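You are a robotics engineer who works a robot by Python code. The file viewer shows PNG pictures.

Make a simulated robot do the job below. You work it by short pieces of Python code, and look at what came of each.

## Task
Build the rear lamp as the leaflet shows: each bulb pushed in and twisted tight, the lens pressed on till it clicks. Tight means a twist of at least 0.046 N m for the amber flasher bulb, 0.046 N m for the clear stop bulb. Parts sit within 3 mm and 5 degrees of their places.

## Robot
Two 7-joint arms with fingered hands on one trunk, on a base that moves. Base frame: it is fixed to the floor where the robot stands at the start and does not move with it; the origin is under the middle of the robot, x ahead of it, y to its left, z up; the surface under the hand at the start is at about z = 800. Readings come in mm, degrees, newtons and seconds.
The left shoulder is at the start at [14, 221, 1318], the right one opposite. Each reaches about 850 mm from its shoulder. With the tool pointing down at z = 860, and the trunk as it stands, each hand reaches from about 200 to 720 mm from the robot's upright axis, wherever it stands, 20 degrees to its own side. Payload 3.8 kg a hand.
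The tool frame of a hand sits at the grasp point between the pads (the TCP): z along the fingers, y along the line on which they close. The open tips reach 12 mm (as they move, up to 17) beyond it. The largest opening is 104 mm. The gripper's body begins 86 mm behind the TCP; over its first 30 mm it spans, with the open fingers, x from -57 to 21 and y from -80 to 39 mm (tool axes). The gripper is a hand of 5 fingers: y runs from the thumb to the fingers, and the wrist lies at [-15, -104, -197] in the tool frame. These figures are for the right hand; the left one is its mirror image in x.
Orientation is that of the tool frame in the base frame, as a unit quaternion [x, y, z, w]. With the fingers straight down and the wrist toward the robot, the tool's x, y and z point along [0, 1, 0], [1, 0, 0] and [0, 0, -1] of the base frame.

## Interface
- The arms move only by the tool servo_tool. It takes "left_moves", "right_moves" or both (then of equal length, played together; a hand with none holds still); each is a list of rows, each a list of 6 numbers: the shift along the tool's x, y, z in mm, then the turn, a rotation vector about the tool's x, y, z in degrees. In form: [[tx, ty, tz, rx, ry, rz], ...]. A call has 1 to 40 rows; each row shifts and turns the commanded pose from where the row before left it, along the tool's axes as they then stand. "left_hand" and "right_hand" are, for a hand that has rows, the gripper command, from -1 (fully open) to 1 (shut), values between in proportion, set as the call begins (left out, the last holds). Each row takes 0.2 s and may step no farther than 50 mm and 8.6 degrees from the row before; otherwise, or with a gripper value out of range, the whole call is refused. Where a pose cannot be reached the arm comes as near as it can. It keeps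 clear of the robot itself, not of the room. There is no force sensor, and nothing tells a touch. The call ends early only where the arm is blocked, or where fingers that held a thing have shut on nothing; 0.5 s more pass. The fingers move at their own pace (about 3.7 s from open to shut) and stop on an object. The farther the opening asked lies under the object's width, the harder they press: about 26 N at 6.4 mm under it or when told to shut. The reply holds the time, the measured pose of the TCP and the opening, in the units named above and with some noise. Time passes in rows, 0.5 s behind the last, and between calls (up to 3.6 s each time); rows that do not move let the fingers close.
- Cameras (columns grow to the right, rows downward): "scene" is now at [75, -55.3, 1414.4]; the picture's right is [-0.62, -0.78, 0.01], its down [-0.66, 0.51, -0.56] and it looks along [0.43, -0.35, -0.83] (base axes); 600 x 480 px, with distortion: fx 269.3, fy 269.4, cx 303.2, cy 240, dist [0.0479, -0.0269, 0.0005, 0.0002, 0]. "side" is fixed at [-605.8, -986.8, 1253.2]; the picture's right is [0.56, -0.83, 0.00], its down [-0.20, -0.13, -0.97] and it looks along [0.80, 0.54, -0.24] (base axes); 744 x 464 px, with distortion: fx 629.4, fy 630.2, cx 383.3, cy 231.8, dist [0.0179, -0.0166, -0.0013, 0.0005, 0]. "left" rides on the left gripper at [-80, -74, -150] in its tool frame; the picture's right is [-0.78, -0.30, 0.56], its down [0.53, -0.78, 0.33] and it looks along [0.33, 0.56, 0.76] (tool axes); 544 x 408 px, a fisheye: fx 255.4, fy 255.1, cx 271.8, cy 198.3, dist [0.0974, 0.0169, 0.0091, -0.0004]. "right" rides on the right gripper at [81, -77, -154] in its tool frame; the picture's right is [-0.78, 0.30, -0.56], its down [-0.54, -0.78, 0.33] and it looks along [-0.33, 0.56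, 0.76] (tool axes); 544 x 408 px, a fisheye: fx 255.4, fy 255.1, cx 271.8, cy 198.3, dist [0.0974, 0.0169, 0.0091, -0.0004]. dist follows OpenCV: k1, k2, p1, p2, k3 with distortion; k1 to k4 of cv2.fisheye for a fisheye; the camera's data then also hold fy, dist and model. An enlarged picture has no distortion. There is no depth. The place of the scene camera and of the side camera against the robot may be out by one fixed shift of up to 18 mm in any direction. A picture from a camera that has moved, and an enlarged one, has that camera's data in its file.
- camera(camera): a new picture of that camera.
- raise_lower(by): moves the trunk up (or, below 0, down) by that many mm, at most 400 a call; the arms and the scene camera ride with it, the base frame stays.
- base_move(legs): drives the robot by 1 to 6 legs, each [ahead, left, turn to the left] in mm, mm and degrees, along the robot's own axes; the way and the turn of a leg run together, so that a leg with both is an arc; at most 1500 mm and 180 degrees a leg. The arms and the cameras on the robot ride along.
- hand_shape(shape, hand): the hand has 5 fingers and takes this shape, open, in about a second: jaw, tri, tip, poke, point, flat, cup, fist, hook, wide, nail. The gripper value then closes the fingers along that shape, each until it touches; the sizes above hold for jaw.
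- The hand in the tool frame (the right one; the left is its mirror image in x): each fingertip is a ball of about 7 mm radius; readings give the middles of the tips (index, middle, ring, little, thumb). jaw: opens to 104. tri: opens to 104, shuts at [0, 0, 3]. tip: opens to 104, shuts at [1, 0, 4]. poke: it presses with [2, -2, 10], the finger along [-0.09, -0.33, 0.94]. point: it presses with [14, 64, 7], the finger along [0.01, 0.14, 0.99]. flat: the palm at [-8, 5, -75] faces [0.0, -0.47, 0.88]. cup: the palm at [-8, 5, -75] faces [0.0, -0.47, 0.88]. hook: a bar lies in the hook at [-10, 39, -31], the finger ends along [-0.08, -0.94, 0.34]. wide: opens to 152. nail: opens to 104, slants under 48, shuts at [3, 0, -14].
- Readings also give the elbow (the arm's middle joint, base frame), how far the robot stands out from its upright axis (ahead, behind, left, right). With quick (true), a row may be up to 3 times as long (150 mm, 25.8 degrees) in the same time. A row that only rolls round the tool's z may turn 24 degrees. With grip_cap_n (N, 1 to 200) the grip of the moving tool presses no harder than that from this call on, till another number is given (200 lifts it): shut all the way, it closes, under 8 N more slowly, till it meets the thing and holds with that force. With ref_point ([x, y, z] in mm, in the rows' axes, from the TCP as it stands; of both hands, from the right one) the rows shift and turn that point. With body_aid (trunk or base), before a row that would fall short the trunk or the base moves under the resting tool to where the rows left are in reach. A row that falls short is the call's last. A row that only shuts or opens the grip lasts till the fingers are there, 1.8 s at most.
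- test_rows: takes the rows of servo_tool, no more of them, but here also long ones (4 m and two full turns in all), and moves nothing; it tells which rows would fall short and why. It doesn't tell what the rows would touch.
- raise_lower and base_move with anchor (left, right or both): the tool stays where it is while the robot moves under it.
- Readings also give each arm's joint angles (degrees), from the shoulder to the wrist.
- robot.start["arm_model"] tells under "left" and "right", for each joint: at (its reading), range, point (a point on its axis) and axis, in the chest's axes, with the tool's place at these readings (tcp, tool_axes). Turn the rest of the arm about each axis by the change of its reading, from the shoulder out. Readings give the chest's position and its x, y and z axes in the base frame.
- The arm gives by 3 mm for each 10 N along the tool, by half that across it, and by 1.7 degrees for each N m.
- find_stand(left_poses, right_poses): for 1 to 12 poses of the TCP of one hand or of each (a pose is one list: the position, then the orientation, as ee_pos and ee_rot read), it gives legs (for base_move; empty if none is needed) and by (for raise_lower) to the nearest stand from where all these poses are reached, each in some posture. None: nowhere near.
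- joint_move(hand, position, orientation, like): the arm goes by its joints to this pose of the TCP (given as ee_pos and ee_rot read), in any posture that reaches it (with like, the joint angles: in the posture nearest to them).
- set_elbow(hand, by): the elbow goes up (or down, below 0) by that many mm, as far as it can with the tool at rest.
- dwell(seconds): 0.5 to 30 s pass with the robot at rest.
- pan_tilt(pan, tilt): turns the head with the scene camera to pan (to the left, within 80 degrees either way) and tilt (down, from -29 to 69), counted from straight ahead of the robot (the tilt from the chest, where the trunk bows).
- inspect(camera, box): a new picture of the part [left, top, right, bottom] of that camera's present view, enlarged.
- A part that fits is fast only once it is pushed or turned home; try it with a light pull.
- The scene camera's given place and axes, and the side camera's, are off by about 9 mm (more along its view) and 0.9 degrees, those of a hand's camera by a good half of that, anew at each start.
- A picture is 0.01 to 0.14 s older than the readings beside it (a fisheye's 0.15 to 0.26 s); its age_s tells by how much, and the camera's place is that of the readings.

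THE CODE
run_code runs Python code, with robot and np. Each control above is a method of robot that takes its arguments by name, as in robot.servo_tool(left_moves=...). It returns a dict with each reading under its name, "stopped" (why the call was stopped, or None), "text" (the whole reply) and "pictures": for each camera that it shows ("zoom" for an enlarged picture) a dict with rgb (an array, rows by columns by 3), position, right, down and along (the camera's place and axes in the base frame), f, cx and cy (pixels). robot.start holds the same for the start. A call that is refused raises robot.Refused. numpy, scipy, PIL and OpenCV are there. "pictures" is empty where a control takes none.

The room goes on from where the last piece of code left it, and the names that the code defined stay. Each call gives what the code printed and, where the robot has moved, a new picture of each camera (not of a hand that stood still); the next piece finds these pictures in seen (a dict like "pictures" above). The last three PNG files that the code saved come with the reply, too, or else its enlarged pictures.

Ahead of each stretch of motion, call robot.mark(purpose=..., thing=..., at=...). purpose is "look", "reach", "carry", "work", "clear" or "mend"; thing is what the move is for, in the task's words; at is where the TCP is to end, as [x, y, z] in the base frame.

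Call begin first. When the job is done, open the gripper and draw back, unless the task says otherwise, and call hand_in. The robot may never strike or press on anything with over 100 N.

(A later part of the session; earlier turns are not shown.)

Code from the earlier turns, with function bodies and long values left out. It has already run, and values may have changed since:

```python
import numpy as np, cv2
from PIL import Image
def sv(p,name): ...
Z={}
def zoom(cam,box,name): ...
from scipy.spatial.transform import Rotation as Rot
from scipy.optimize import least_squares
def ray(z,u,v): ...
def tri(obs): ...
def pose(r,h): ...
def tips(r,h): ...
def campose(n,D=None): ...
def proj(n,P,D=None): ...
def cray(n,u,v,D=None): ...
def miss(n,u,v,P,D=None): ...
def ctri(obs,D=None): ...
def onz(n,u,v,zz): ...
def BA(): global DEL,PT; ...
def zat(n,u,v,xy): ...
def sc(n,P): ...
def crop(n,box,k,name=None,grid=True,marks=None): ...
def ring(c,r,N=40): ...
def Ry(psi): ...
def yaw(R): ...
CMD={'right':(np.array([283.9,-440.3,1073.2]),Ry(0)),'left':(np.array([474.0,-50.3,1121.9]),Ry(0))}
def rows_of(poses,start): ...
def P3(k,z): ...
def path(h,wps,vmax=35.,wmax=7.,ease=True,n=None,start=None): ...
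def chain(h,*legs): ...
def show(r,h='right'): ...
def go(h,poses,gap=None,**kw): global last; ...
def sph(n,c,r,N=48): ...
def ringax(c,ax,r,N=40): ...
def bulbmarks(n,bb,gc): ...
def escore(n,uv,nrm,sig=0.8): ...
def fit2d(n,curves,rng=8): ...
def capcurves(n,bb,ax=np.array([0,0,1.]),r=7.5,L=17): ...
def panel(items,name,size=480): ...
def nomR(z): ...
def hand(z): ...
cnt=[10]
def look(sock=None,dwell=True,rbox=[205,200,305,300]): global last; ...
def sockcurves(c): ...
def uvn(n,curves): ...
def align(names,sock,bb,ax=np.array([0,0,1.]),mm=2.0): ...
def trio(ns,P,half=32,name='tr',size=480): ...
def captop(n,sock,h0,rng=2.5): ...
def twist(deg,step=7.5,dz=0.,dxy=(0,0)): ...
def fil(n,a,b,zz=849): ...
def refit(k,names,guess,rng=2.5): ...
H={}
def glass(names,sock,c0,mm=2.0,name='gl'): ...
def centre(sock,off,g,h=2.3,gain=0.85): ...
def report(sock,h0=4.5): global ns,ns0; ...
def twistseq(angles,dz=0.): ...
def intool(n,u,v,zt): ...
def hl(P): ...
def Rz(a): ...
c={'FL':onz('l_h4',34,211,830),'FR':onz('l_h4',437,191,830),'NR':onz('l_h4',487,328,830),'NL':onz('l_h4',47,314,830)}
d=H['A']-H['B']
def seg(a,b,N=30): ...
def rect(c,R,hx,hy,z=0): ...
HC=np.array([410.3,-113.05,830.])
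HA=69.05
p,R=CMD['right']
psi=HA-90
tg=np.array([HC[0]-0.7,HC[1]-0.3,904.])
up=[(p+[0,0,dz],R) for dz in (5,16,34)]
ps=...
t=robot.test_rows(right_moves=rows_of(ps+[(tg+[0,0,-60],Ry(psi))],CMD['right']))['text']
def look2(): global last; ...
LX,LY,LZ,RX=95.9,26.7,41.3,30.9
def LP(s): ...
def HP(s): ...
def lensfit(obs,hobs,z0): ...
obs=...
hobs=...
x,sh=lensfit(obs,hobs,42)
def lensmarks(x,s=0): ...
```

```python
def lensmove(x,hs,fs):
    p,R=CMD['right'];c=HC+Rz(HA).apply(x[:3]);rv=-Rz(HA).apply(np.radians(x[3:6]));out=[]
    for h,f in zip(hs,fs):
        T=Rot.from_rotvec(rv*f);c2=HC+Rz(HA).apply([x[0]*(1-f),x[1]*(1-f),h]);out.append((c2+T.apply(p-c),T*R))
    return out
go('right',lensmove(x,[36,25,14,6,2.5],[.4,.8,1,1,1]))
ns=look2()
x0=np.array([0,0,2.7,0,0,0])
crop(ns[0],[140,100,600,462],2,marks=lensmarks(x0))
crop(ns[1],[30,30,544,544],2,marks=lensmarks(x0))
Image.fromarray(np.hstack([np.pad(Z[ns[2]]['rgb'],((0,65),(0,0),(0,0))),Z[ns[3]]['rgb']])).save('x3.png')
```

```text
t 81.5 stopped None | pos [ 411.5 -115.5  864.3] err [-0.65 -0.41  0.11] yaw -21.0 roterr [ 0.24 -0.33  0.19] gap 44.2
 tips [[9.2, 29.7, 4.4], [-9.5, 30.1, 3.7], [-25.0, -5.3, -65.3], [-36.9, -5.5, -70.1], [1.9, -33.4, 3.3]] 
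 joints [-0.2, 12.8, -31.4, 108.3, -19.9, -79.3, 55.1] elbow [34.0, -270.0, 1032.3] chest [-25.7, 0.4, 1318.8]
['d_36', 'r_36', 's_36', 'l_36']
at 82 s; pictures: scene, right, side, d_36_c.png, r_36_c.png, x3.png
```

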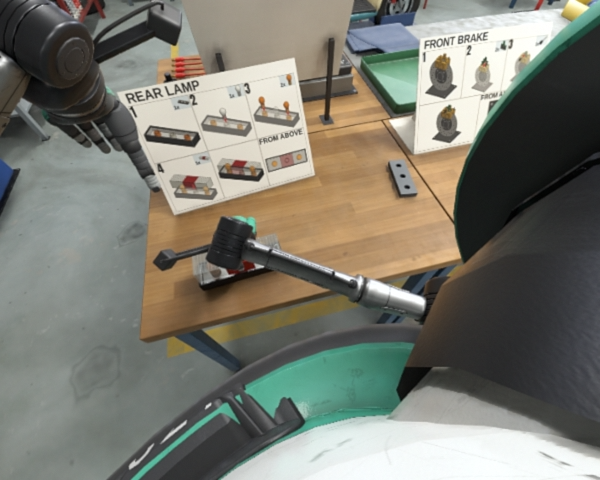

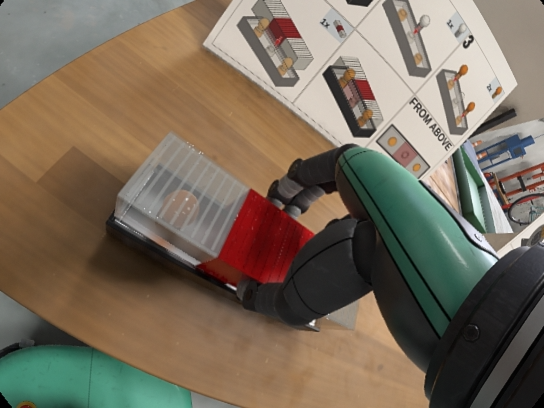

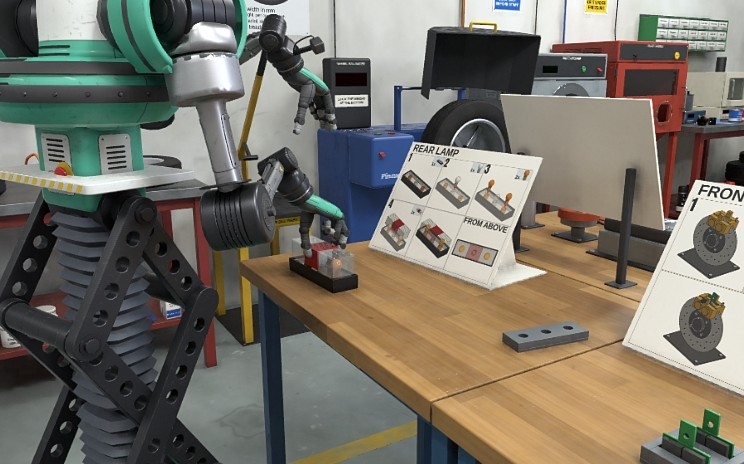

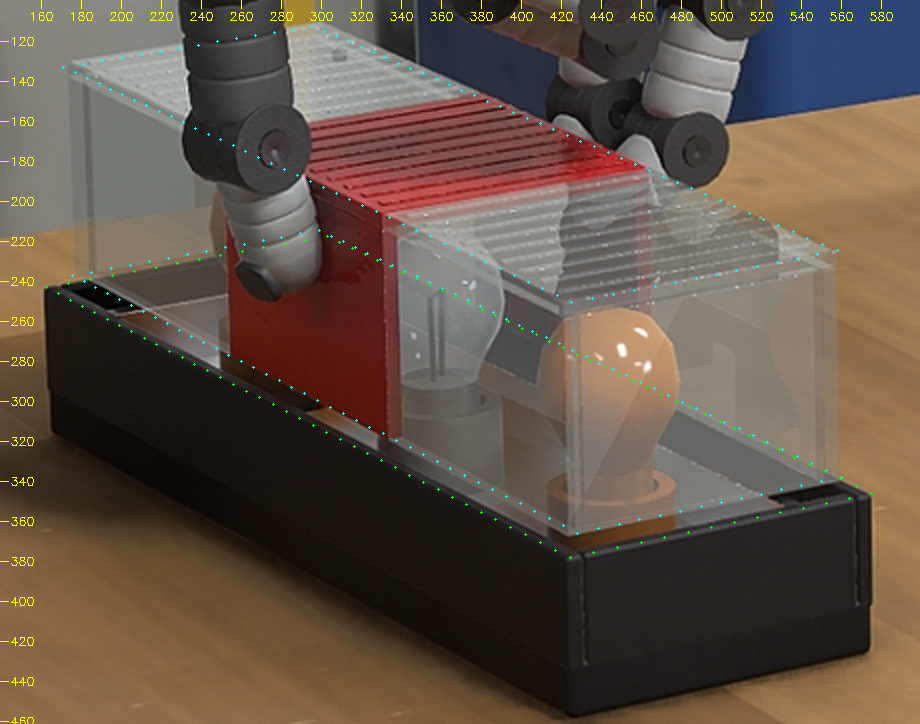

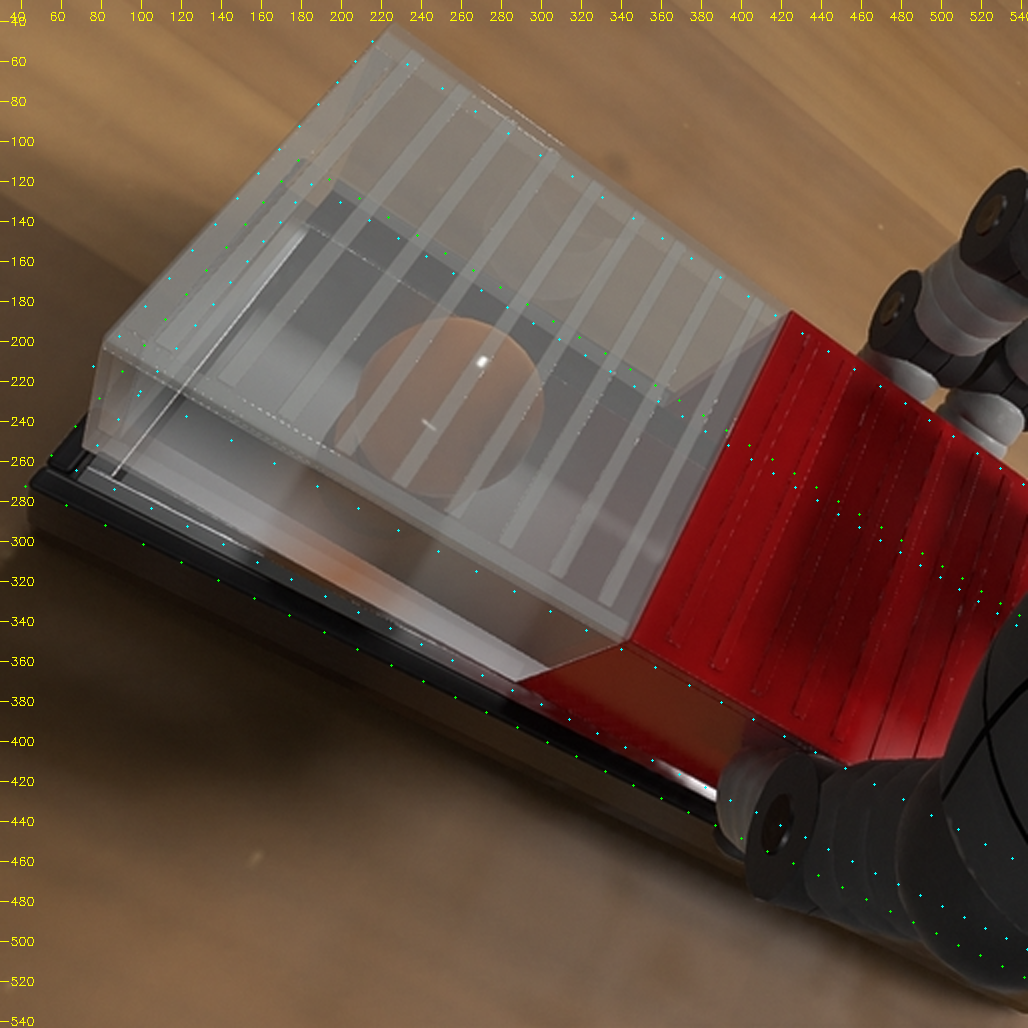

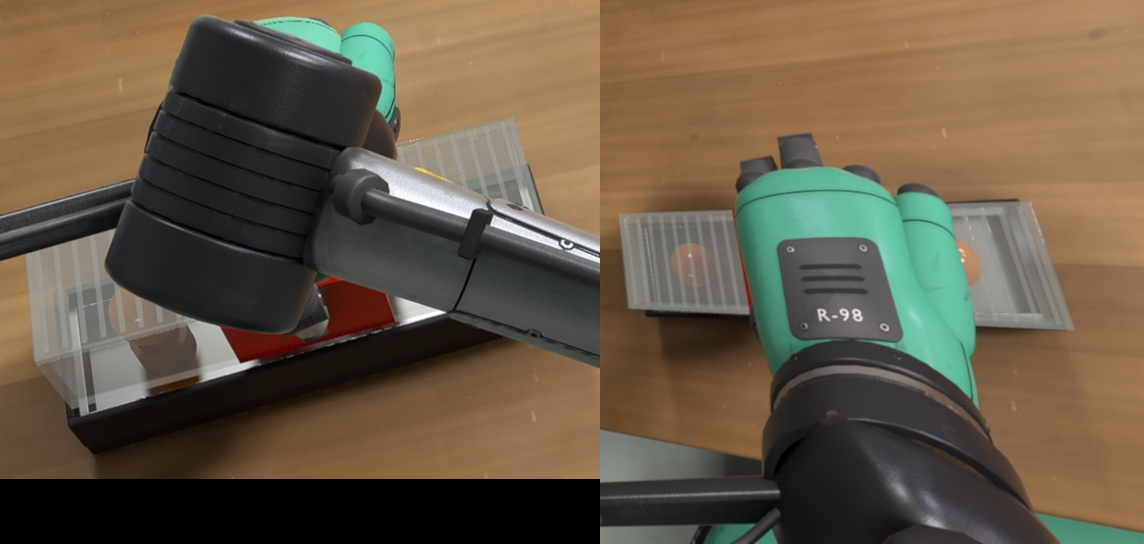

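```python
obs=[('d_36',*o) for o in [('NLt',175,131),('FLt',302,113),('FRt',557,225.5),('FRb',559,339),('NRt',421,251),('NRb',423.5,367.5),('Nrt',330.3,207),('Nrb',333,320),('Frt',465,186),('Nlb',255.3,279)]]
obs+=[('r_36',*o) for o in [('FLt',225,42),('NLt',82,198.5),('NLb',71,253),('Flt',426,185.5),('Nlt',345,350.5),('Nlb',287.5,371)]]
obs+=[('s_36',*o) for o in [('FRt',514,117),('NLt',35,365),('FLt',24,254),('Nlb',240,363),('Nrb',396,324)]]
obs+=[('l_36',*o) for o in [('FLt',19,214),('NLt',29,309),('FRt',431,202),('NRt',475,331)]]
hobs=[('s_36','NLb',93,452),('s_36','NLt',67,424),('r_36','NLt',43.5,272),('l_36','NLt',45,316),('d_36','NLt',162,244),('d_36','FRt',576,347),('d_36','NRb',425,458)]
x,sh=lensfit(obs,hobs,2.5)
crop('d_36',[140,100,600,462],2,marks=lensmarks(x,sh['d_36']))
crop('r_36',[30,30,544,544],2,marks=lensmarks(x,sh['r_36']))
```

```text
lens in housing frame [ 0.03 -0.13  2.37] rot [ 0.09  0.07 -1.07] sd [0.25 0.25 0.25 0.25 0.12 0.09]
{'d_36': array([ 0.04, -0.1 , -0.01]), 'l_36': array([ 0.02, -0.02,  0.16]), 'r_36': array([ 0.35, -0.11,  1.79]), 's_36': array([-0.14,  0.19, -0.01])}
[('d', 'NLt', 0.8), ('d', 'FLt', 0.5), ('d', 'FRt', 0.7), ('d', 'FRb', 0.7), ('d', 'NRt', 0.2), ('d', 'NRb', 0.3), ('d', 'Nrt', 0.5), ('d', 'Nrb', 0.6), ('d', 'Frt', 1.0), ('d', 'Nlb', 0.6), ('r', 'FLt', 0.4), ('r', 'NLt', 0.3), ('r', 'NLb', 0.5), ('r', 'Flt', 0.4), ('r', 'Nlt', 0.3), ('r', 'Nlb', 0.8), ('s', 'FRt', 0.8), ('s', 'NLt', 0.9), ('s', 'FLt', 5.0), ('s', 'Nlb', 0.5), ('s', 'Nrb', 0.6), ('l', 'FLt', 0.7), ('l', 'NLt', 0.3), ('l', 'FRt', 0.3), ('l', 'NRt', 0.6), ('s', 'NLb', 1.1), ('s', 'NLt', 1.1), ('r', 'NLt', 0.7), ('l', 'NLt', 0.1), ('d', 'NLt', 0.4), ('d', 'FRt', 0.4), ('d', 'NRb', 0.8)]
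at 82 s; pictures: d_36_c.png, r_36_c.png
```

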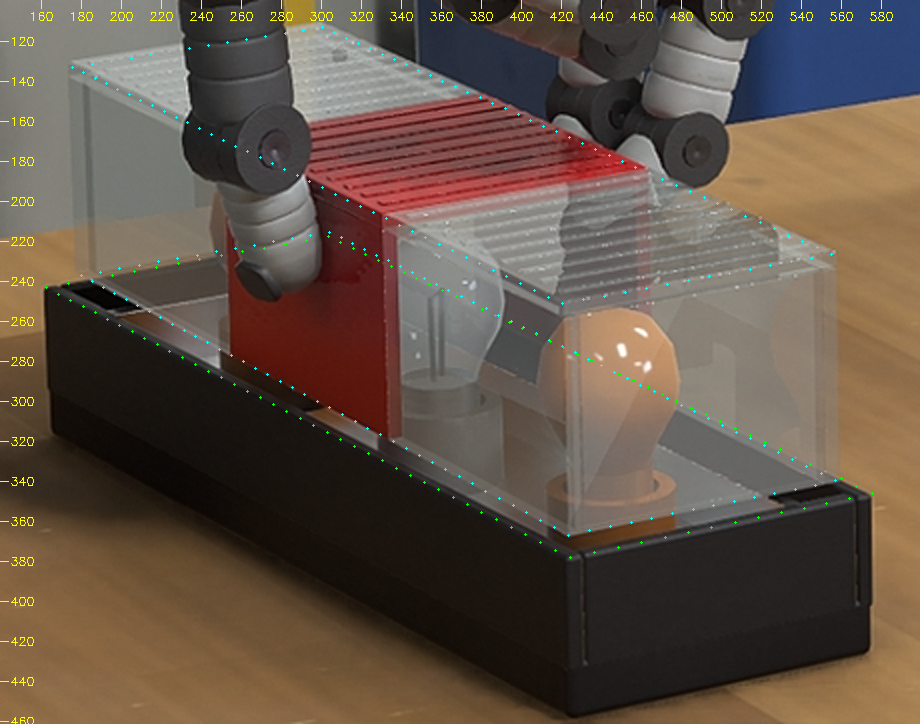

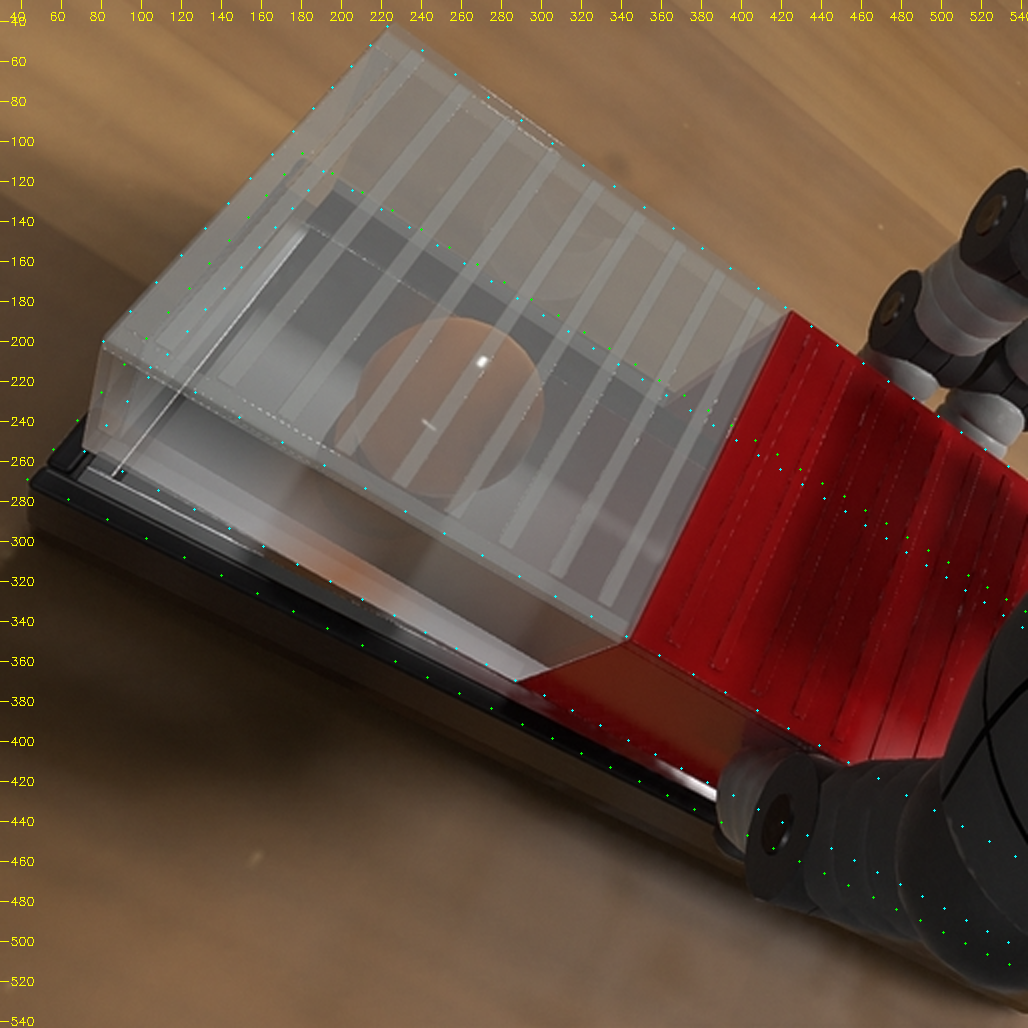

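```python
x[5]=-1.12
go('right',lensmove(x,[1.8,1.0,-1,-3,-4.5],[.9,1,1,1,1]))
ns=look2()
x0=np.array([0,0,-4.5,0,0,0])
def views(x0):
    crop(ns[0],[140,100,600,462],2,marks=lensmarks(x0))
    crop(ns[1],[30,30,544,544],2,marks=lensmarks(x0))
    Image.fromarray(np.hstack([np.pad(Z[ns[2]]['rgb'],((0,65),(0,0),(0,0))),Z[ns[3]]['rgb']])).save('x3.png')
views(x0)
```

```text
t 83.4 stopped None | pos [ 411.4 -115.7  858.3] err [-0.59 -0.64  0.98] yaw -20.0 roterr [ 0.14 -0.12  0.06] gap 44.1
 tips [[8.7, 29.0, 4.6], [-8.6, 29.1, 4.0], [-25.0, -5.3, -65.3], [-36.9, -5.5, -70.1], [0.6, -34.3, 2.6]] 
 joints [-0.3, 13.0, -31.5, 107.3, -19.5, -77.8, 54.9] elbow [34.3, -271.7, 1031.8] chest [-25.8, 0.3, 1318.8]
['d_37', 'r_37', 's_37', 'l_37']
at 84 s; pictures: scene, right, side, d_37_c.png, r_37_c.png, x3.png
```

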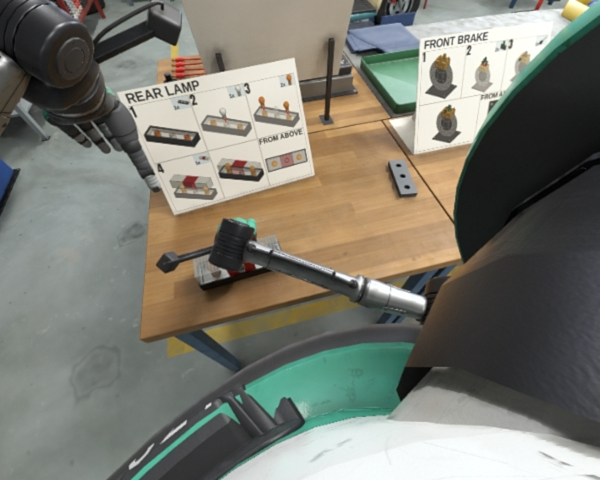

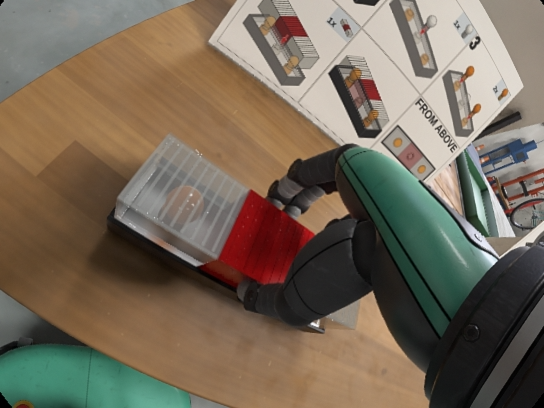

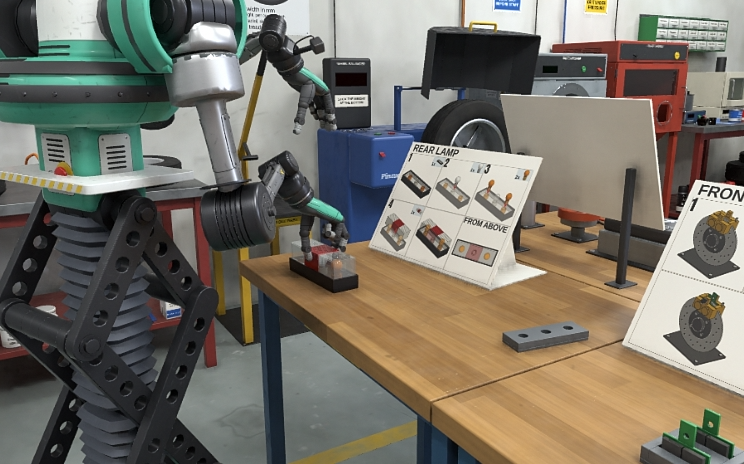

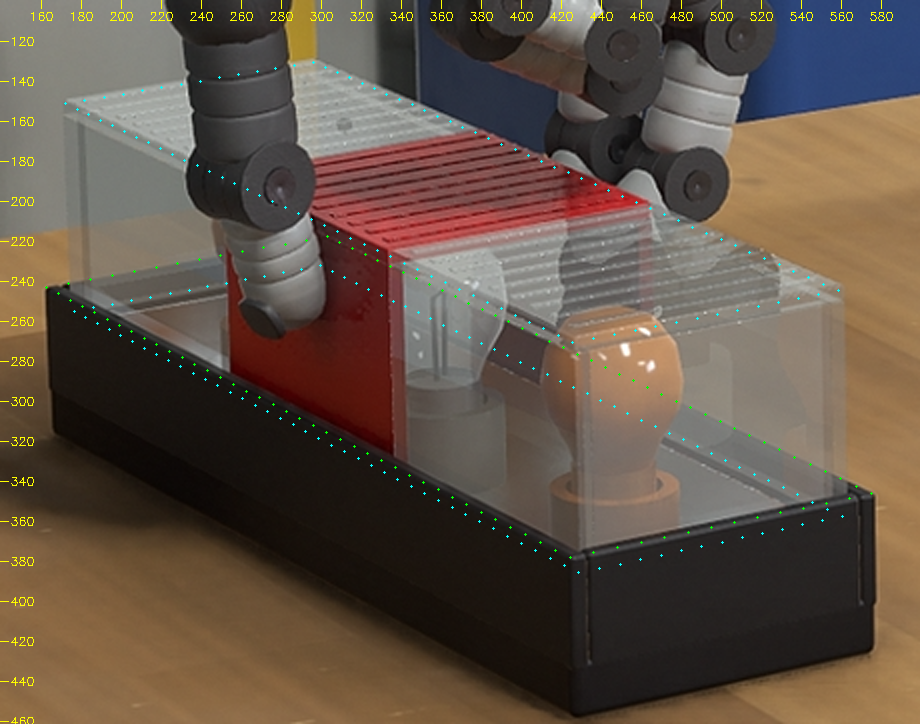

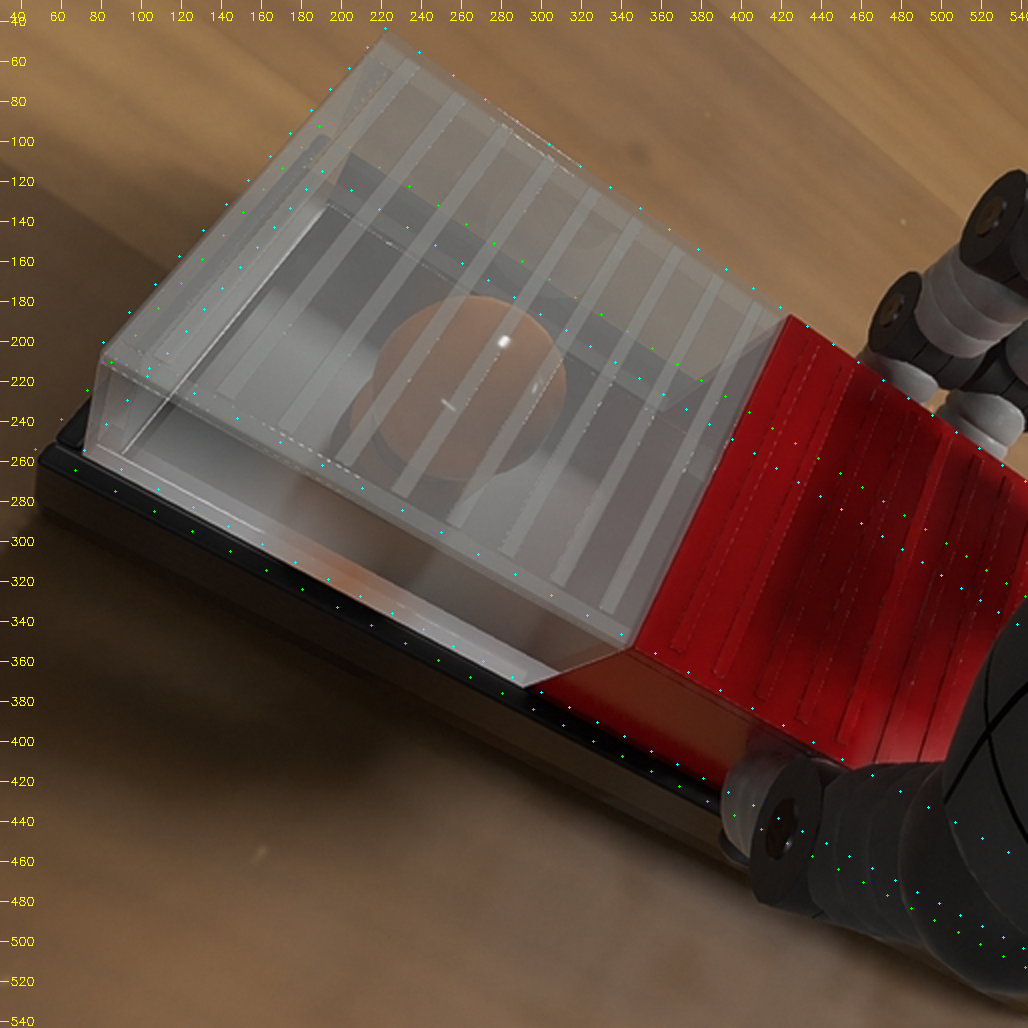

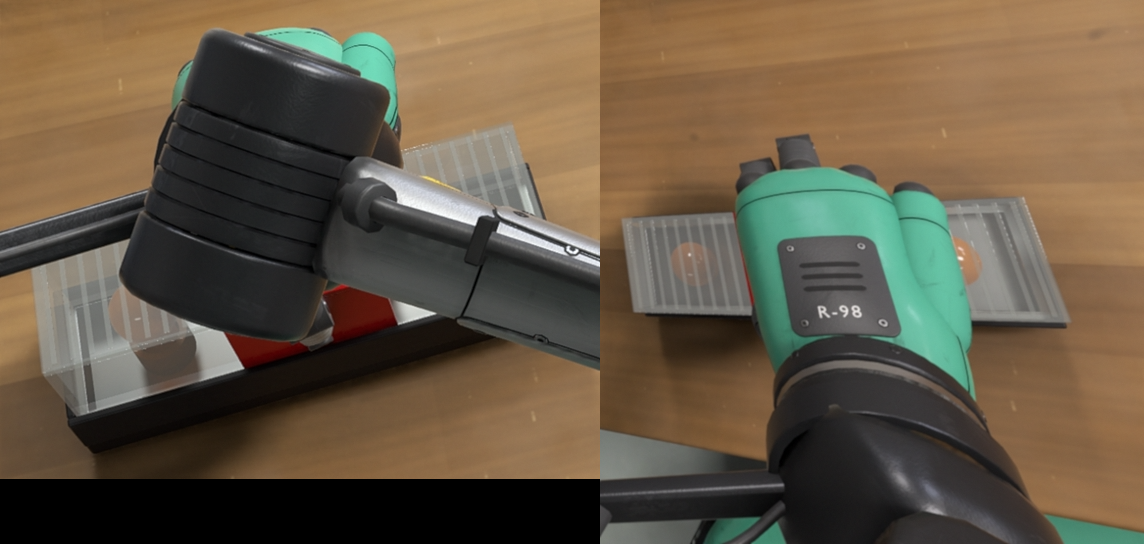

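```python
p,R=CMD['right']
robot.mark(purpose="work",thing="lens",at=[float(p[0]),float(p[1]),855.])
go('right',[(p+[0,0,-dz],R) for dz in (2,4,5.5,7)])
ns=look2()
def track(n0,n1,uv,hw=14,rng=14):
    k=4;a=cv2.resize(Z[n0]['rgb'],None,fx=k,fy=k,interpolation=cv2.INTER_CUBIC);b=cv2.resize(Z[n1]['rgb'],None,fx=k,fy=k,interpolation=cv2.INTER_CUBIC)
    u,v=int(uv[0]*k),int(uv[1]*k);h=hw*k;r=rng*k
    m=cv2.matchTemplate(b[v-h-r:v+h+r,u-h-r:u+h+r],a[v-h:v+h,u-h:u+h],cv2.TM_CCOEFF_NORMED);j,i=np.unravel_index(m.argmax(),m.shape)
    return np.array([(i-r)/k,(j-r)/k,m.max()])
def lensdrop(n1,n0='d_37'):
    for nm,uv in [('NLt',(172,150)),('FLt',(299,129)),('Nrt',(336,224)),('NRt',(428,266)),('FRt',(560,241)),('hNRb',(428,446)),('hNLb',(168,316))]:
        t=track(n0,n1,uv,hw=7 if nm=='hNRb' else 10,rng=8 if nm=='hNRb' else 14);print(nm,t[:2]*[0.36,0.38],round(t[2],2),end=' | ')
    print()
lensdrop(ns[0]);views(np.array([0,0,-6,0,0,0]))
```

```text
t 84.8 stopped None | pos [ 413.1 -116.2  854.9] err [ 1.11 -1.14  4.58] yaw -20.3 roterr [ 0.27 -0.31 -0.17] gap 44.1
 tips [[8.7, 29.0, 4.6], [-8.6, 29.1, 4.0], [-25.0, -5.3, -65.3], [-36.9, -5.5, -70.1], [0.5, -34.1, 2.3]] 
 joints [-0.3, 12.9, -31.4, 106.8, -19.6, -77.2, 55.1] elbow [34.3, -271.7, 1031.8] chest [-27.7, 0.2, 1319.2]
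['d_38', 'r_38', 's_38', 'l_38']
NLt [0.09 1.24] 0.94 | FLt [0.09 1.14] 0.99 | Nrt [0.27 1.43] 0.98 | NRt [0.   1.52] 0.86 | FRt [0.27 1.52] 0.98 | hNRb [ 0.27 -0.95] 0.95 | hNLb [0. 0.] 1.0 |
at 85 s; pictures: scene, side, d_38_c.png, r_38_c.png, x3.png
```

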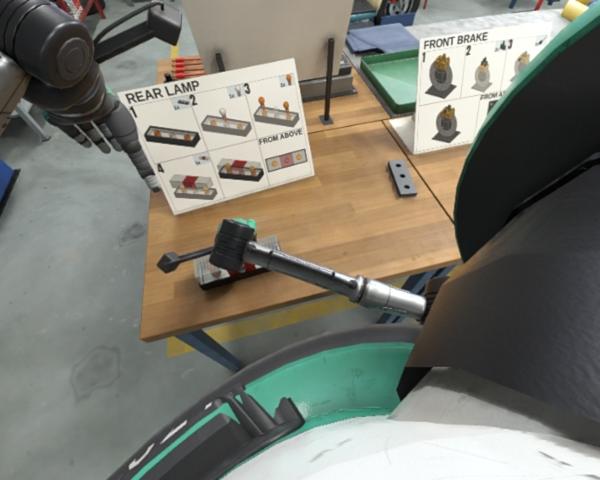

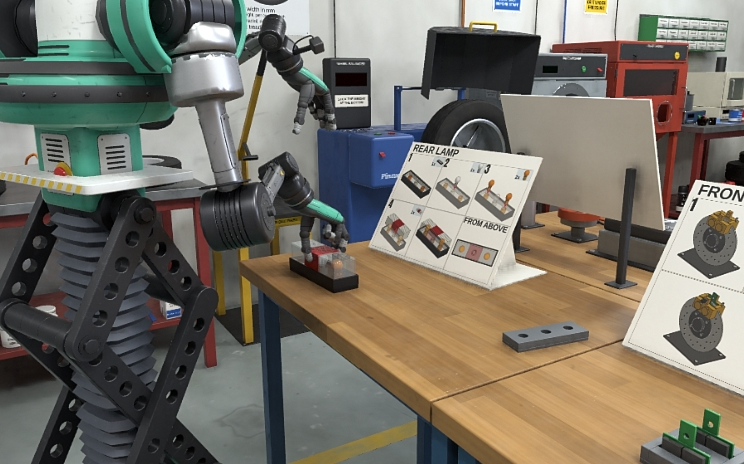

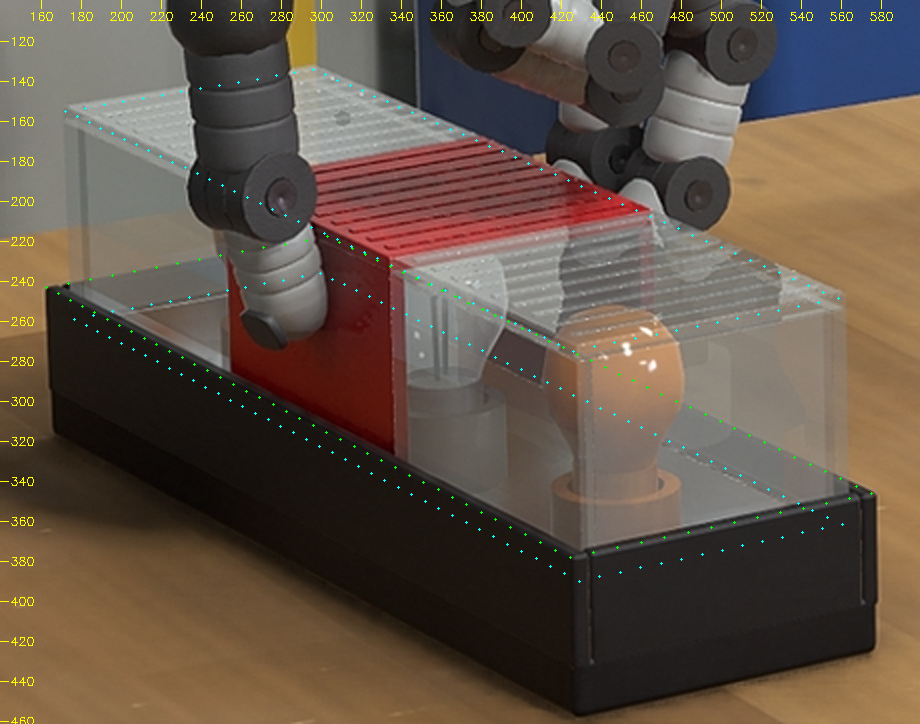

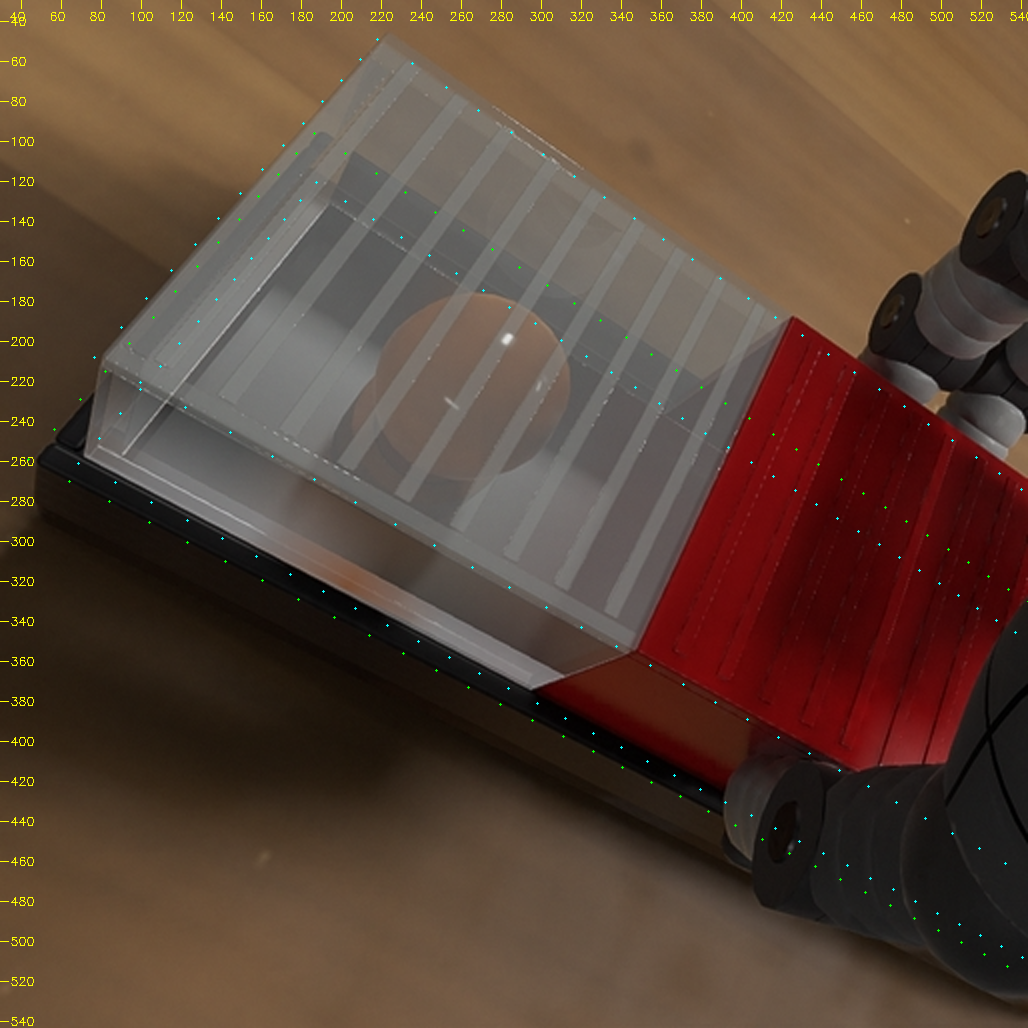

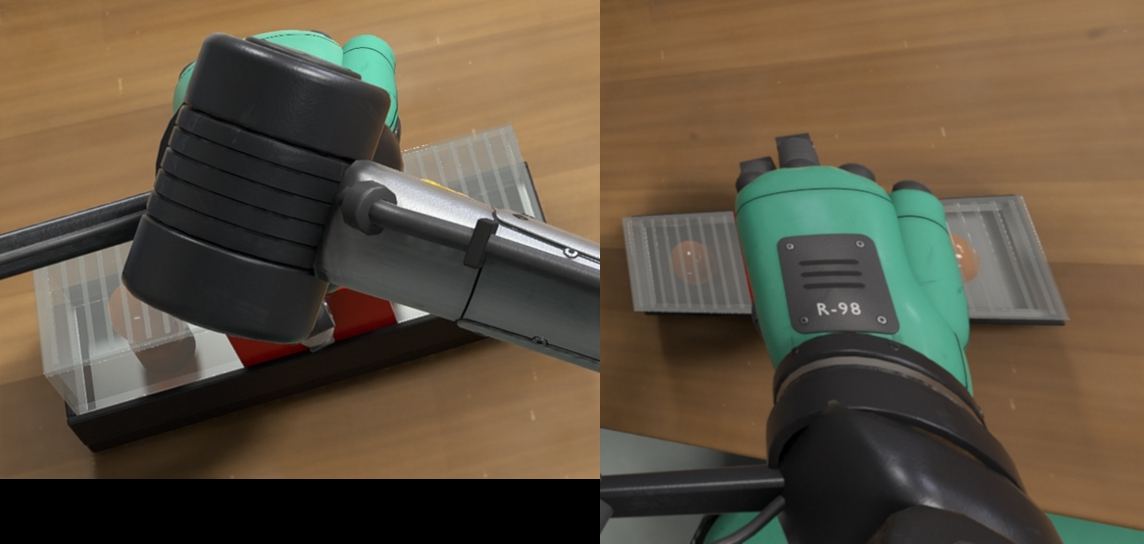

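```python
p,R=CMD['right']
go('right',[(p+[-0.4*dz/4.5,0,-dz],R) for dz in (1.5,3,4.5)])
ns=look2()
lensdrop(ns[0]);views(np.array([0,0,-6,0,0,0]))
```

```text
t 86.0 stopped None | pos [ 413.3 -116.2  854.4] err [ 1.71 -1.14  8.58] yaw -20.2 roterr [ 0.38 -0.66 -0.1 ] gap 44.1
 tips [[8.7, 29.0, 4.6], [-8.6, 29.1, 4.0], [-25.0, -5.3, -65.3], [-36.9, -5.5, -70.1], [0.5, -34.1, 2.3]] 
 joints [-0.4, 12.9, -31.4, 106.7, -19.8, -76.8, 55.3] elbow [35.2, -268.2, 1029.9] chest [-28.1, 0.3, 1319.2]
['d_39', 'r_39', 's_39', 'l_39']
NLt [0.   1.24] 0.96 | FLt [0.09 1.24] 0.99 | Nrt [0.27 1.43] 0.98 | NRt [0.   1.52] 0.83 | FRt [0.27 1.52] 0.98 | hNRb [0.36 0.29] 0.97 | hNLb [0. 0.] 1.0 |
at 87 s; pictures: scene, side, d_39_c.png, r_39_c.png, x3.png
```

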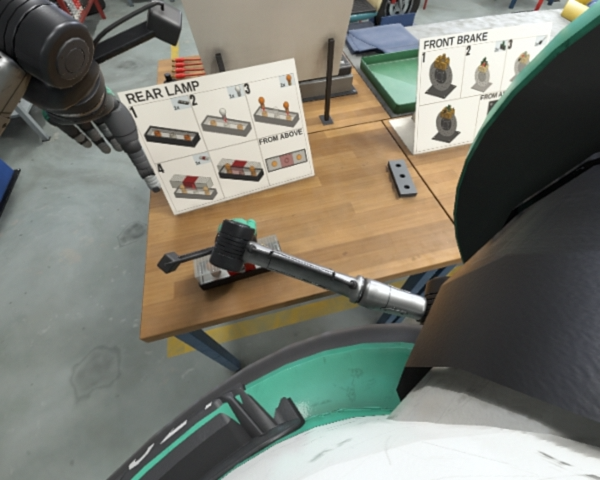

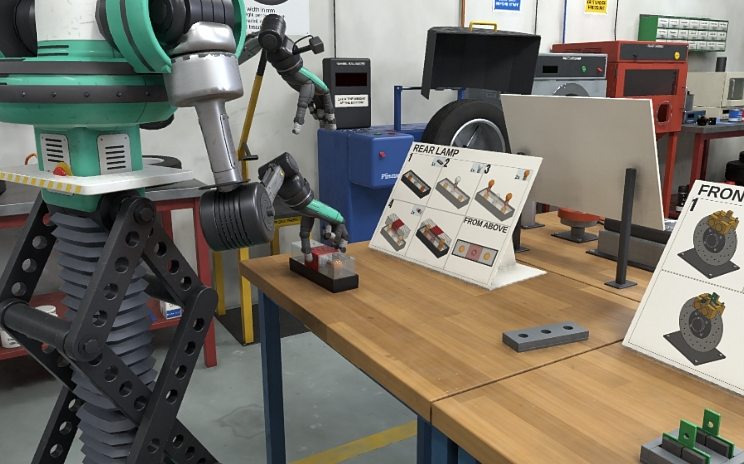

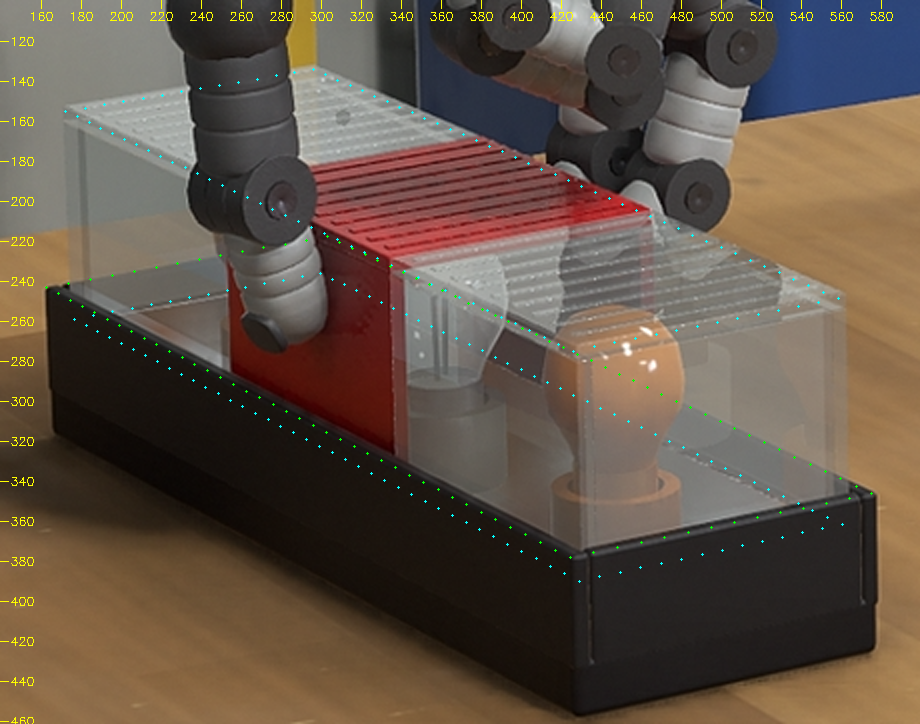

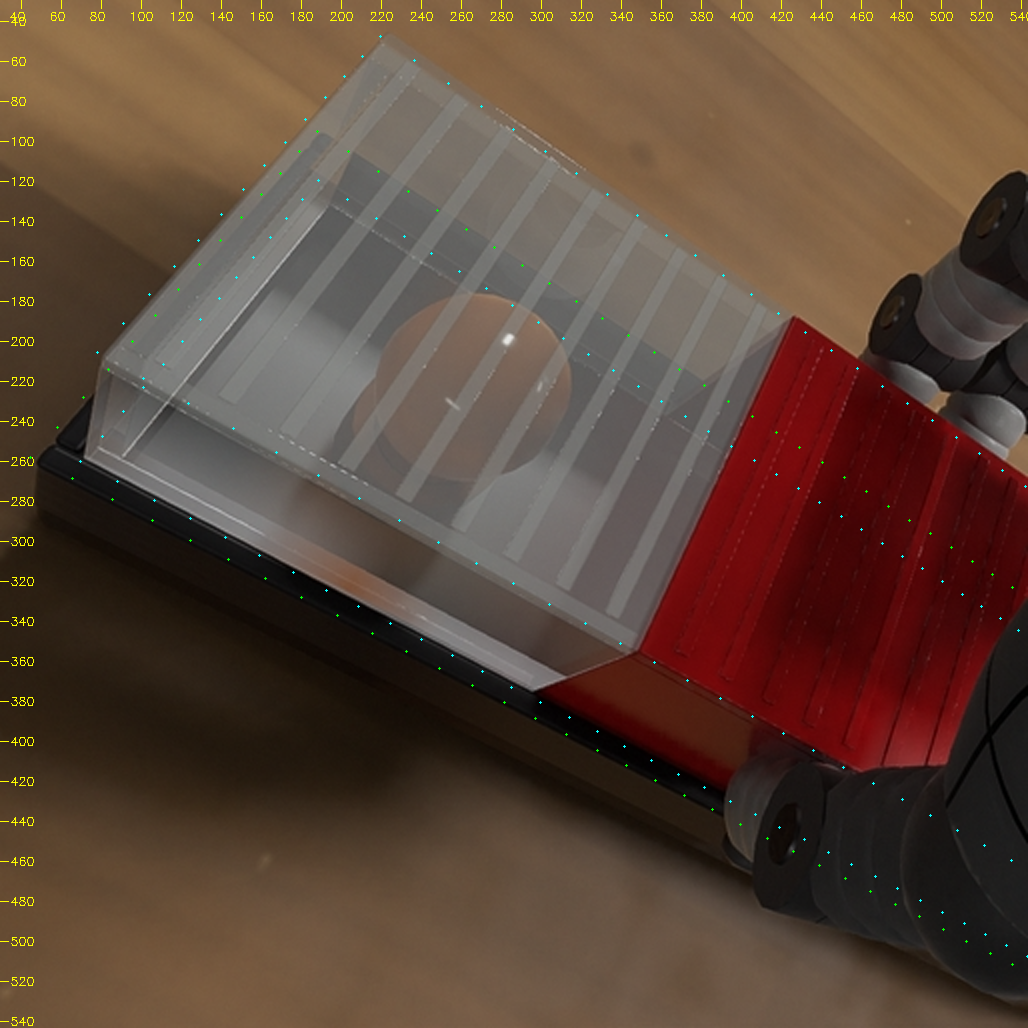

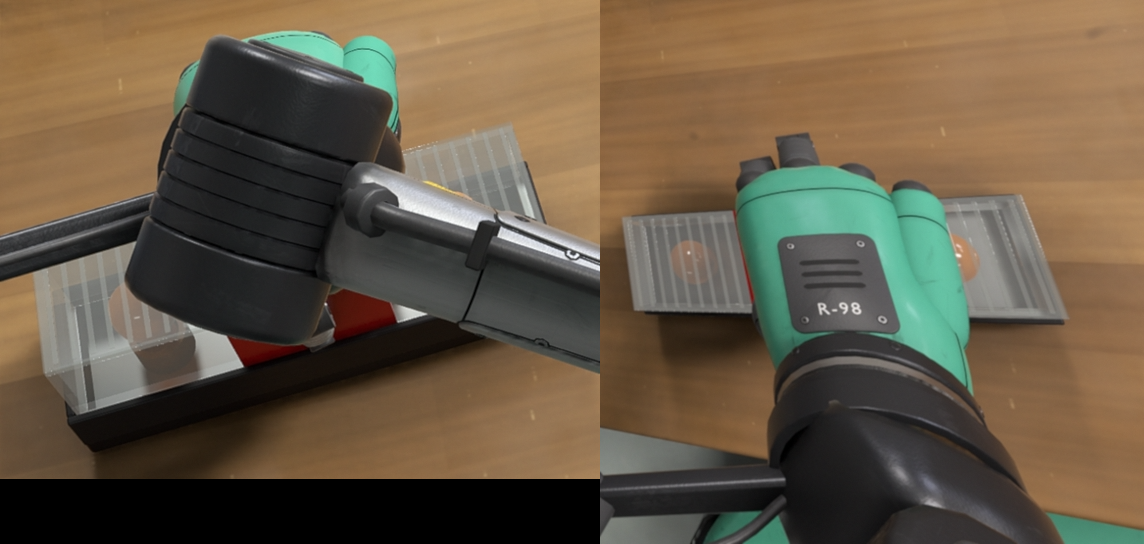

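```python
p,R=CMD['right']
go('right',[(p+[0.4*min(1,dz/8),0,dz],R) for dz in (4,8,10.5,12.5)])
ns=look2()
lensdrop(ns[0],'d_39');views(np.array([0,0,-6,0,0,0]))
print('housing corners',[track('d_39',ns[0],uv)[:2]*0.37 for uv in [(575,420),(168,316),(574,348)]])
```

```text
t 87.6 stopped None | pos [ 411.9 -116.7  856.5] err [-0.09 -1.64 -1.82] yaw -20.0 roterr [ 0.14 -0.12  0.06] gap 44.1
 tips [[8.7, 29.0, 4.6], [-8.6, 29.1, 4.0], [-25.0, -5.3, -65.3], [-36.9, -5.5, -70.1], [0.5, -34.1, 2.3]] 
 joints [-0.4, 13.0, -31.3, 107.4, -19.5, -77.7, 54.7] elbow [32.3, -272.8, 1031.0] chest [-26.1, -0.0, 1319.0]
['d_40', 'r_40', 's_40', 'l_40']
NLt [-0.72  0.19] 0.97 | FLt [-0.09  0.  ] 0.97 | Nrt [ 1.26 -1.24] 0.96 | NRt [ 1.8  -2.09] 0.86 | FRt [ 1.62 -2.47] 0.94 | hNRb [ 2.79 -1.8 ] 0.97 | hNLb [-0.36  0.47] 0.99 | 
housing corners [array([ 2.22, -2.31]), array([-0.37,  0.37]), array([ 2.04, -2.31])]
at 88 s; pictures: scene, side, d_40_c.png, r_40_c.png, x3.png
```

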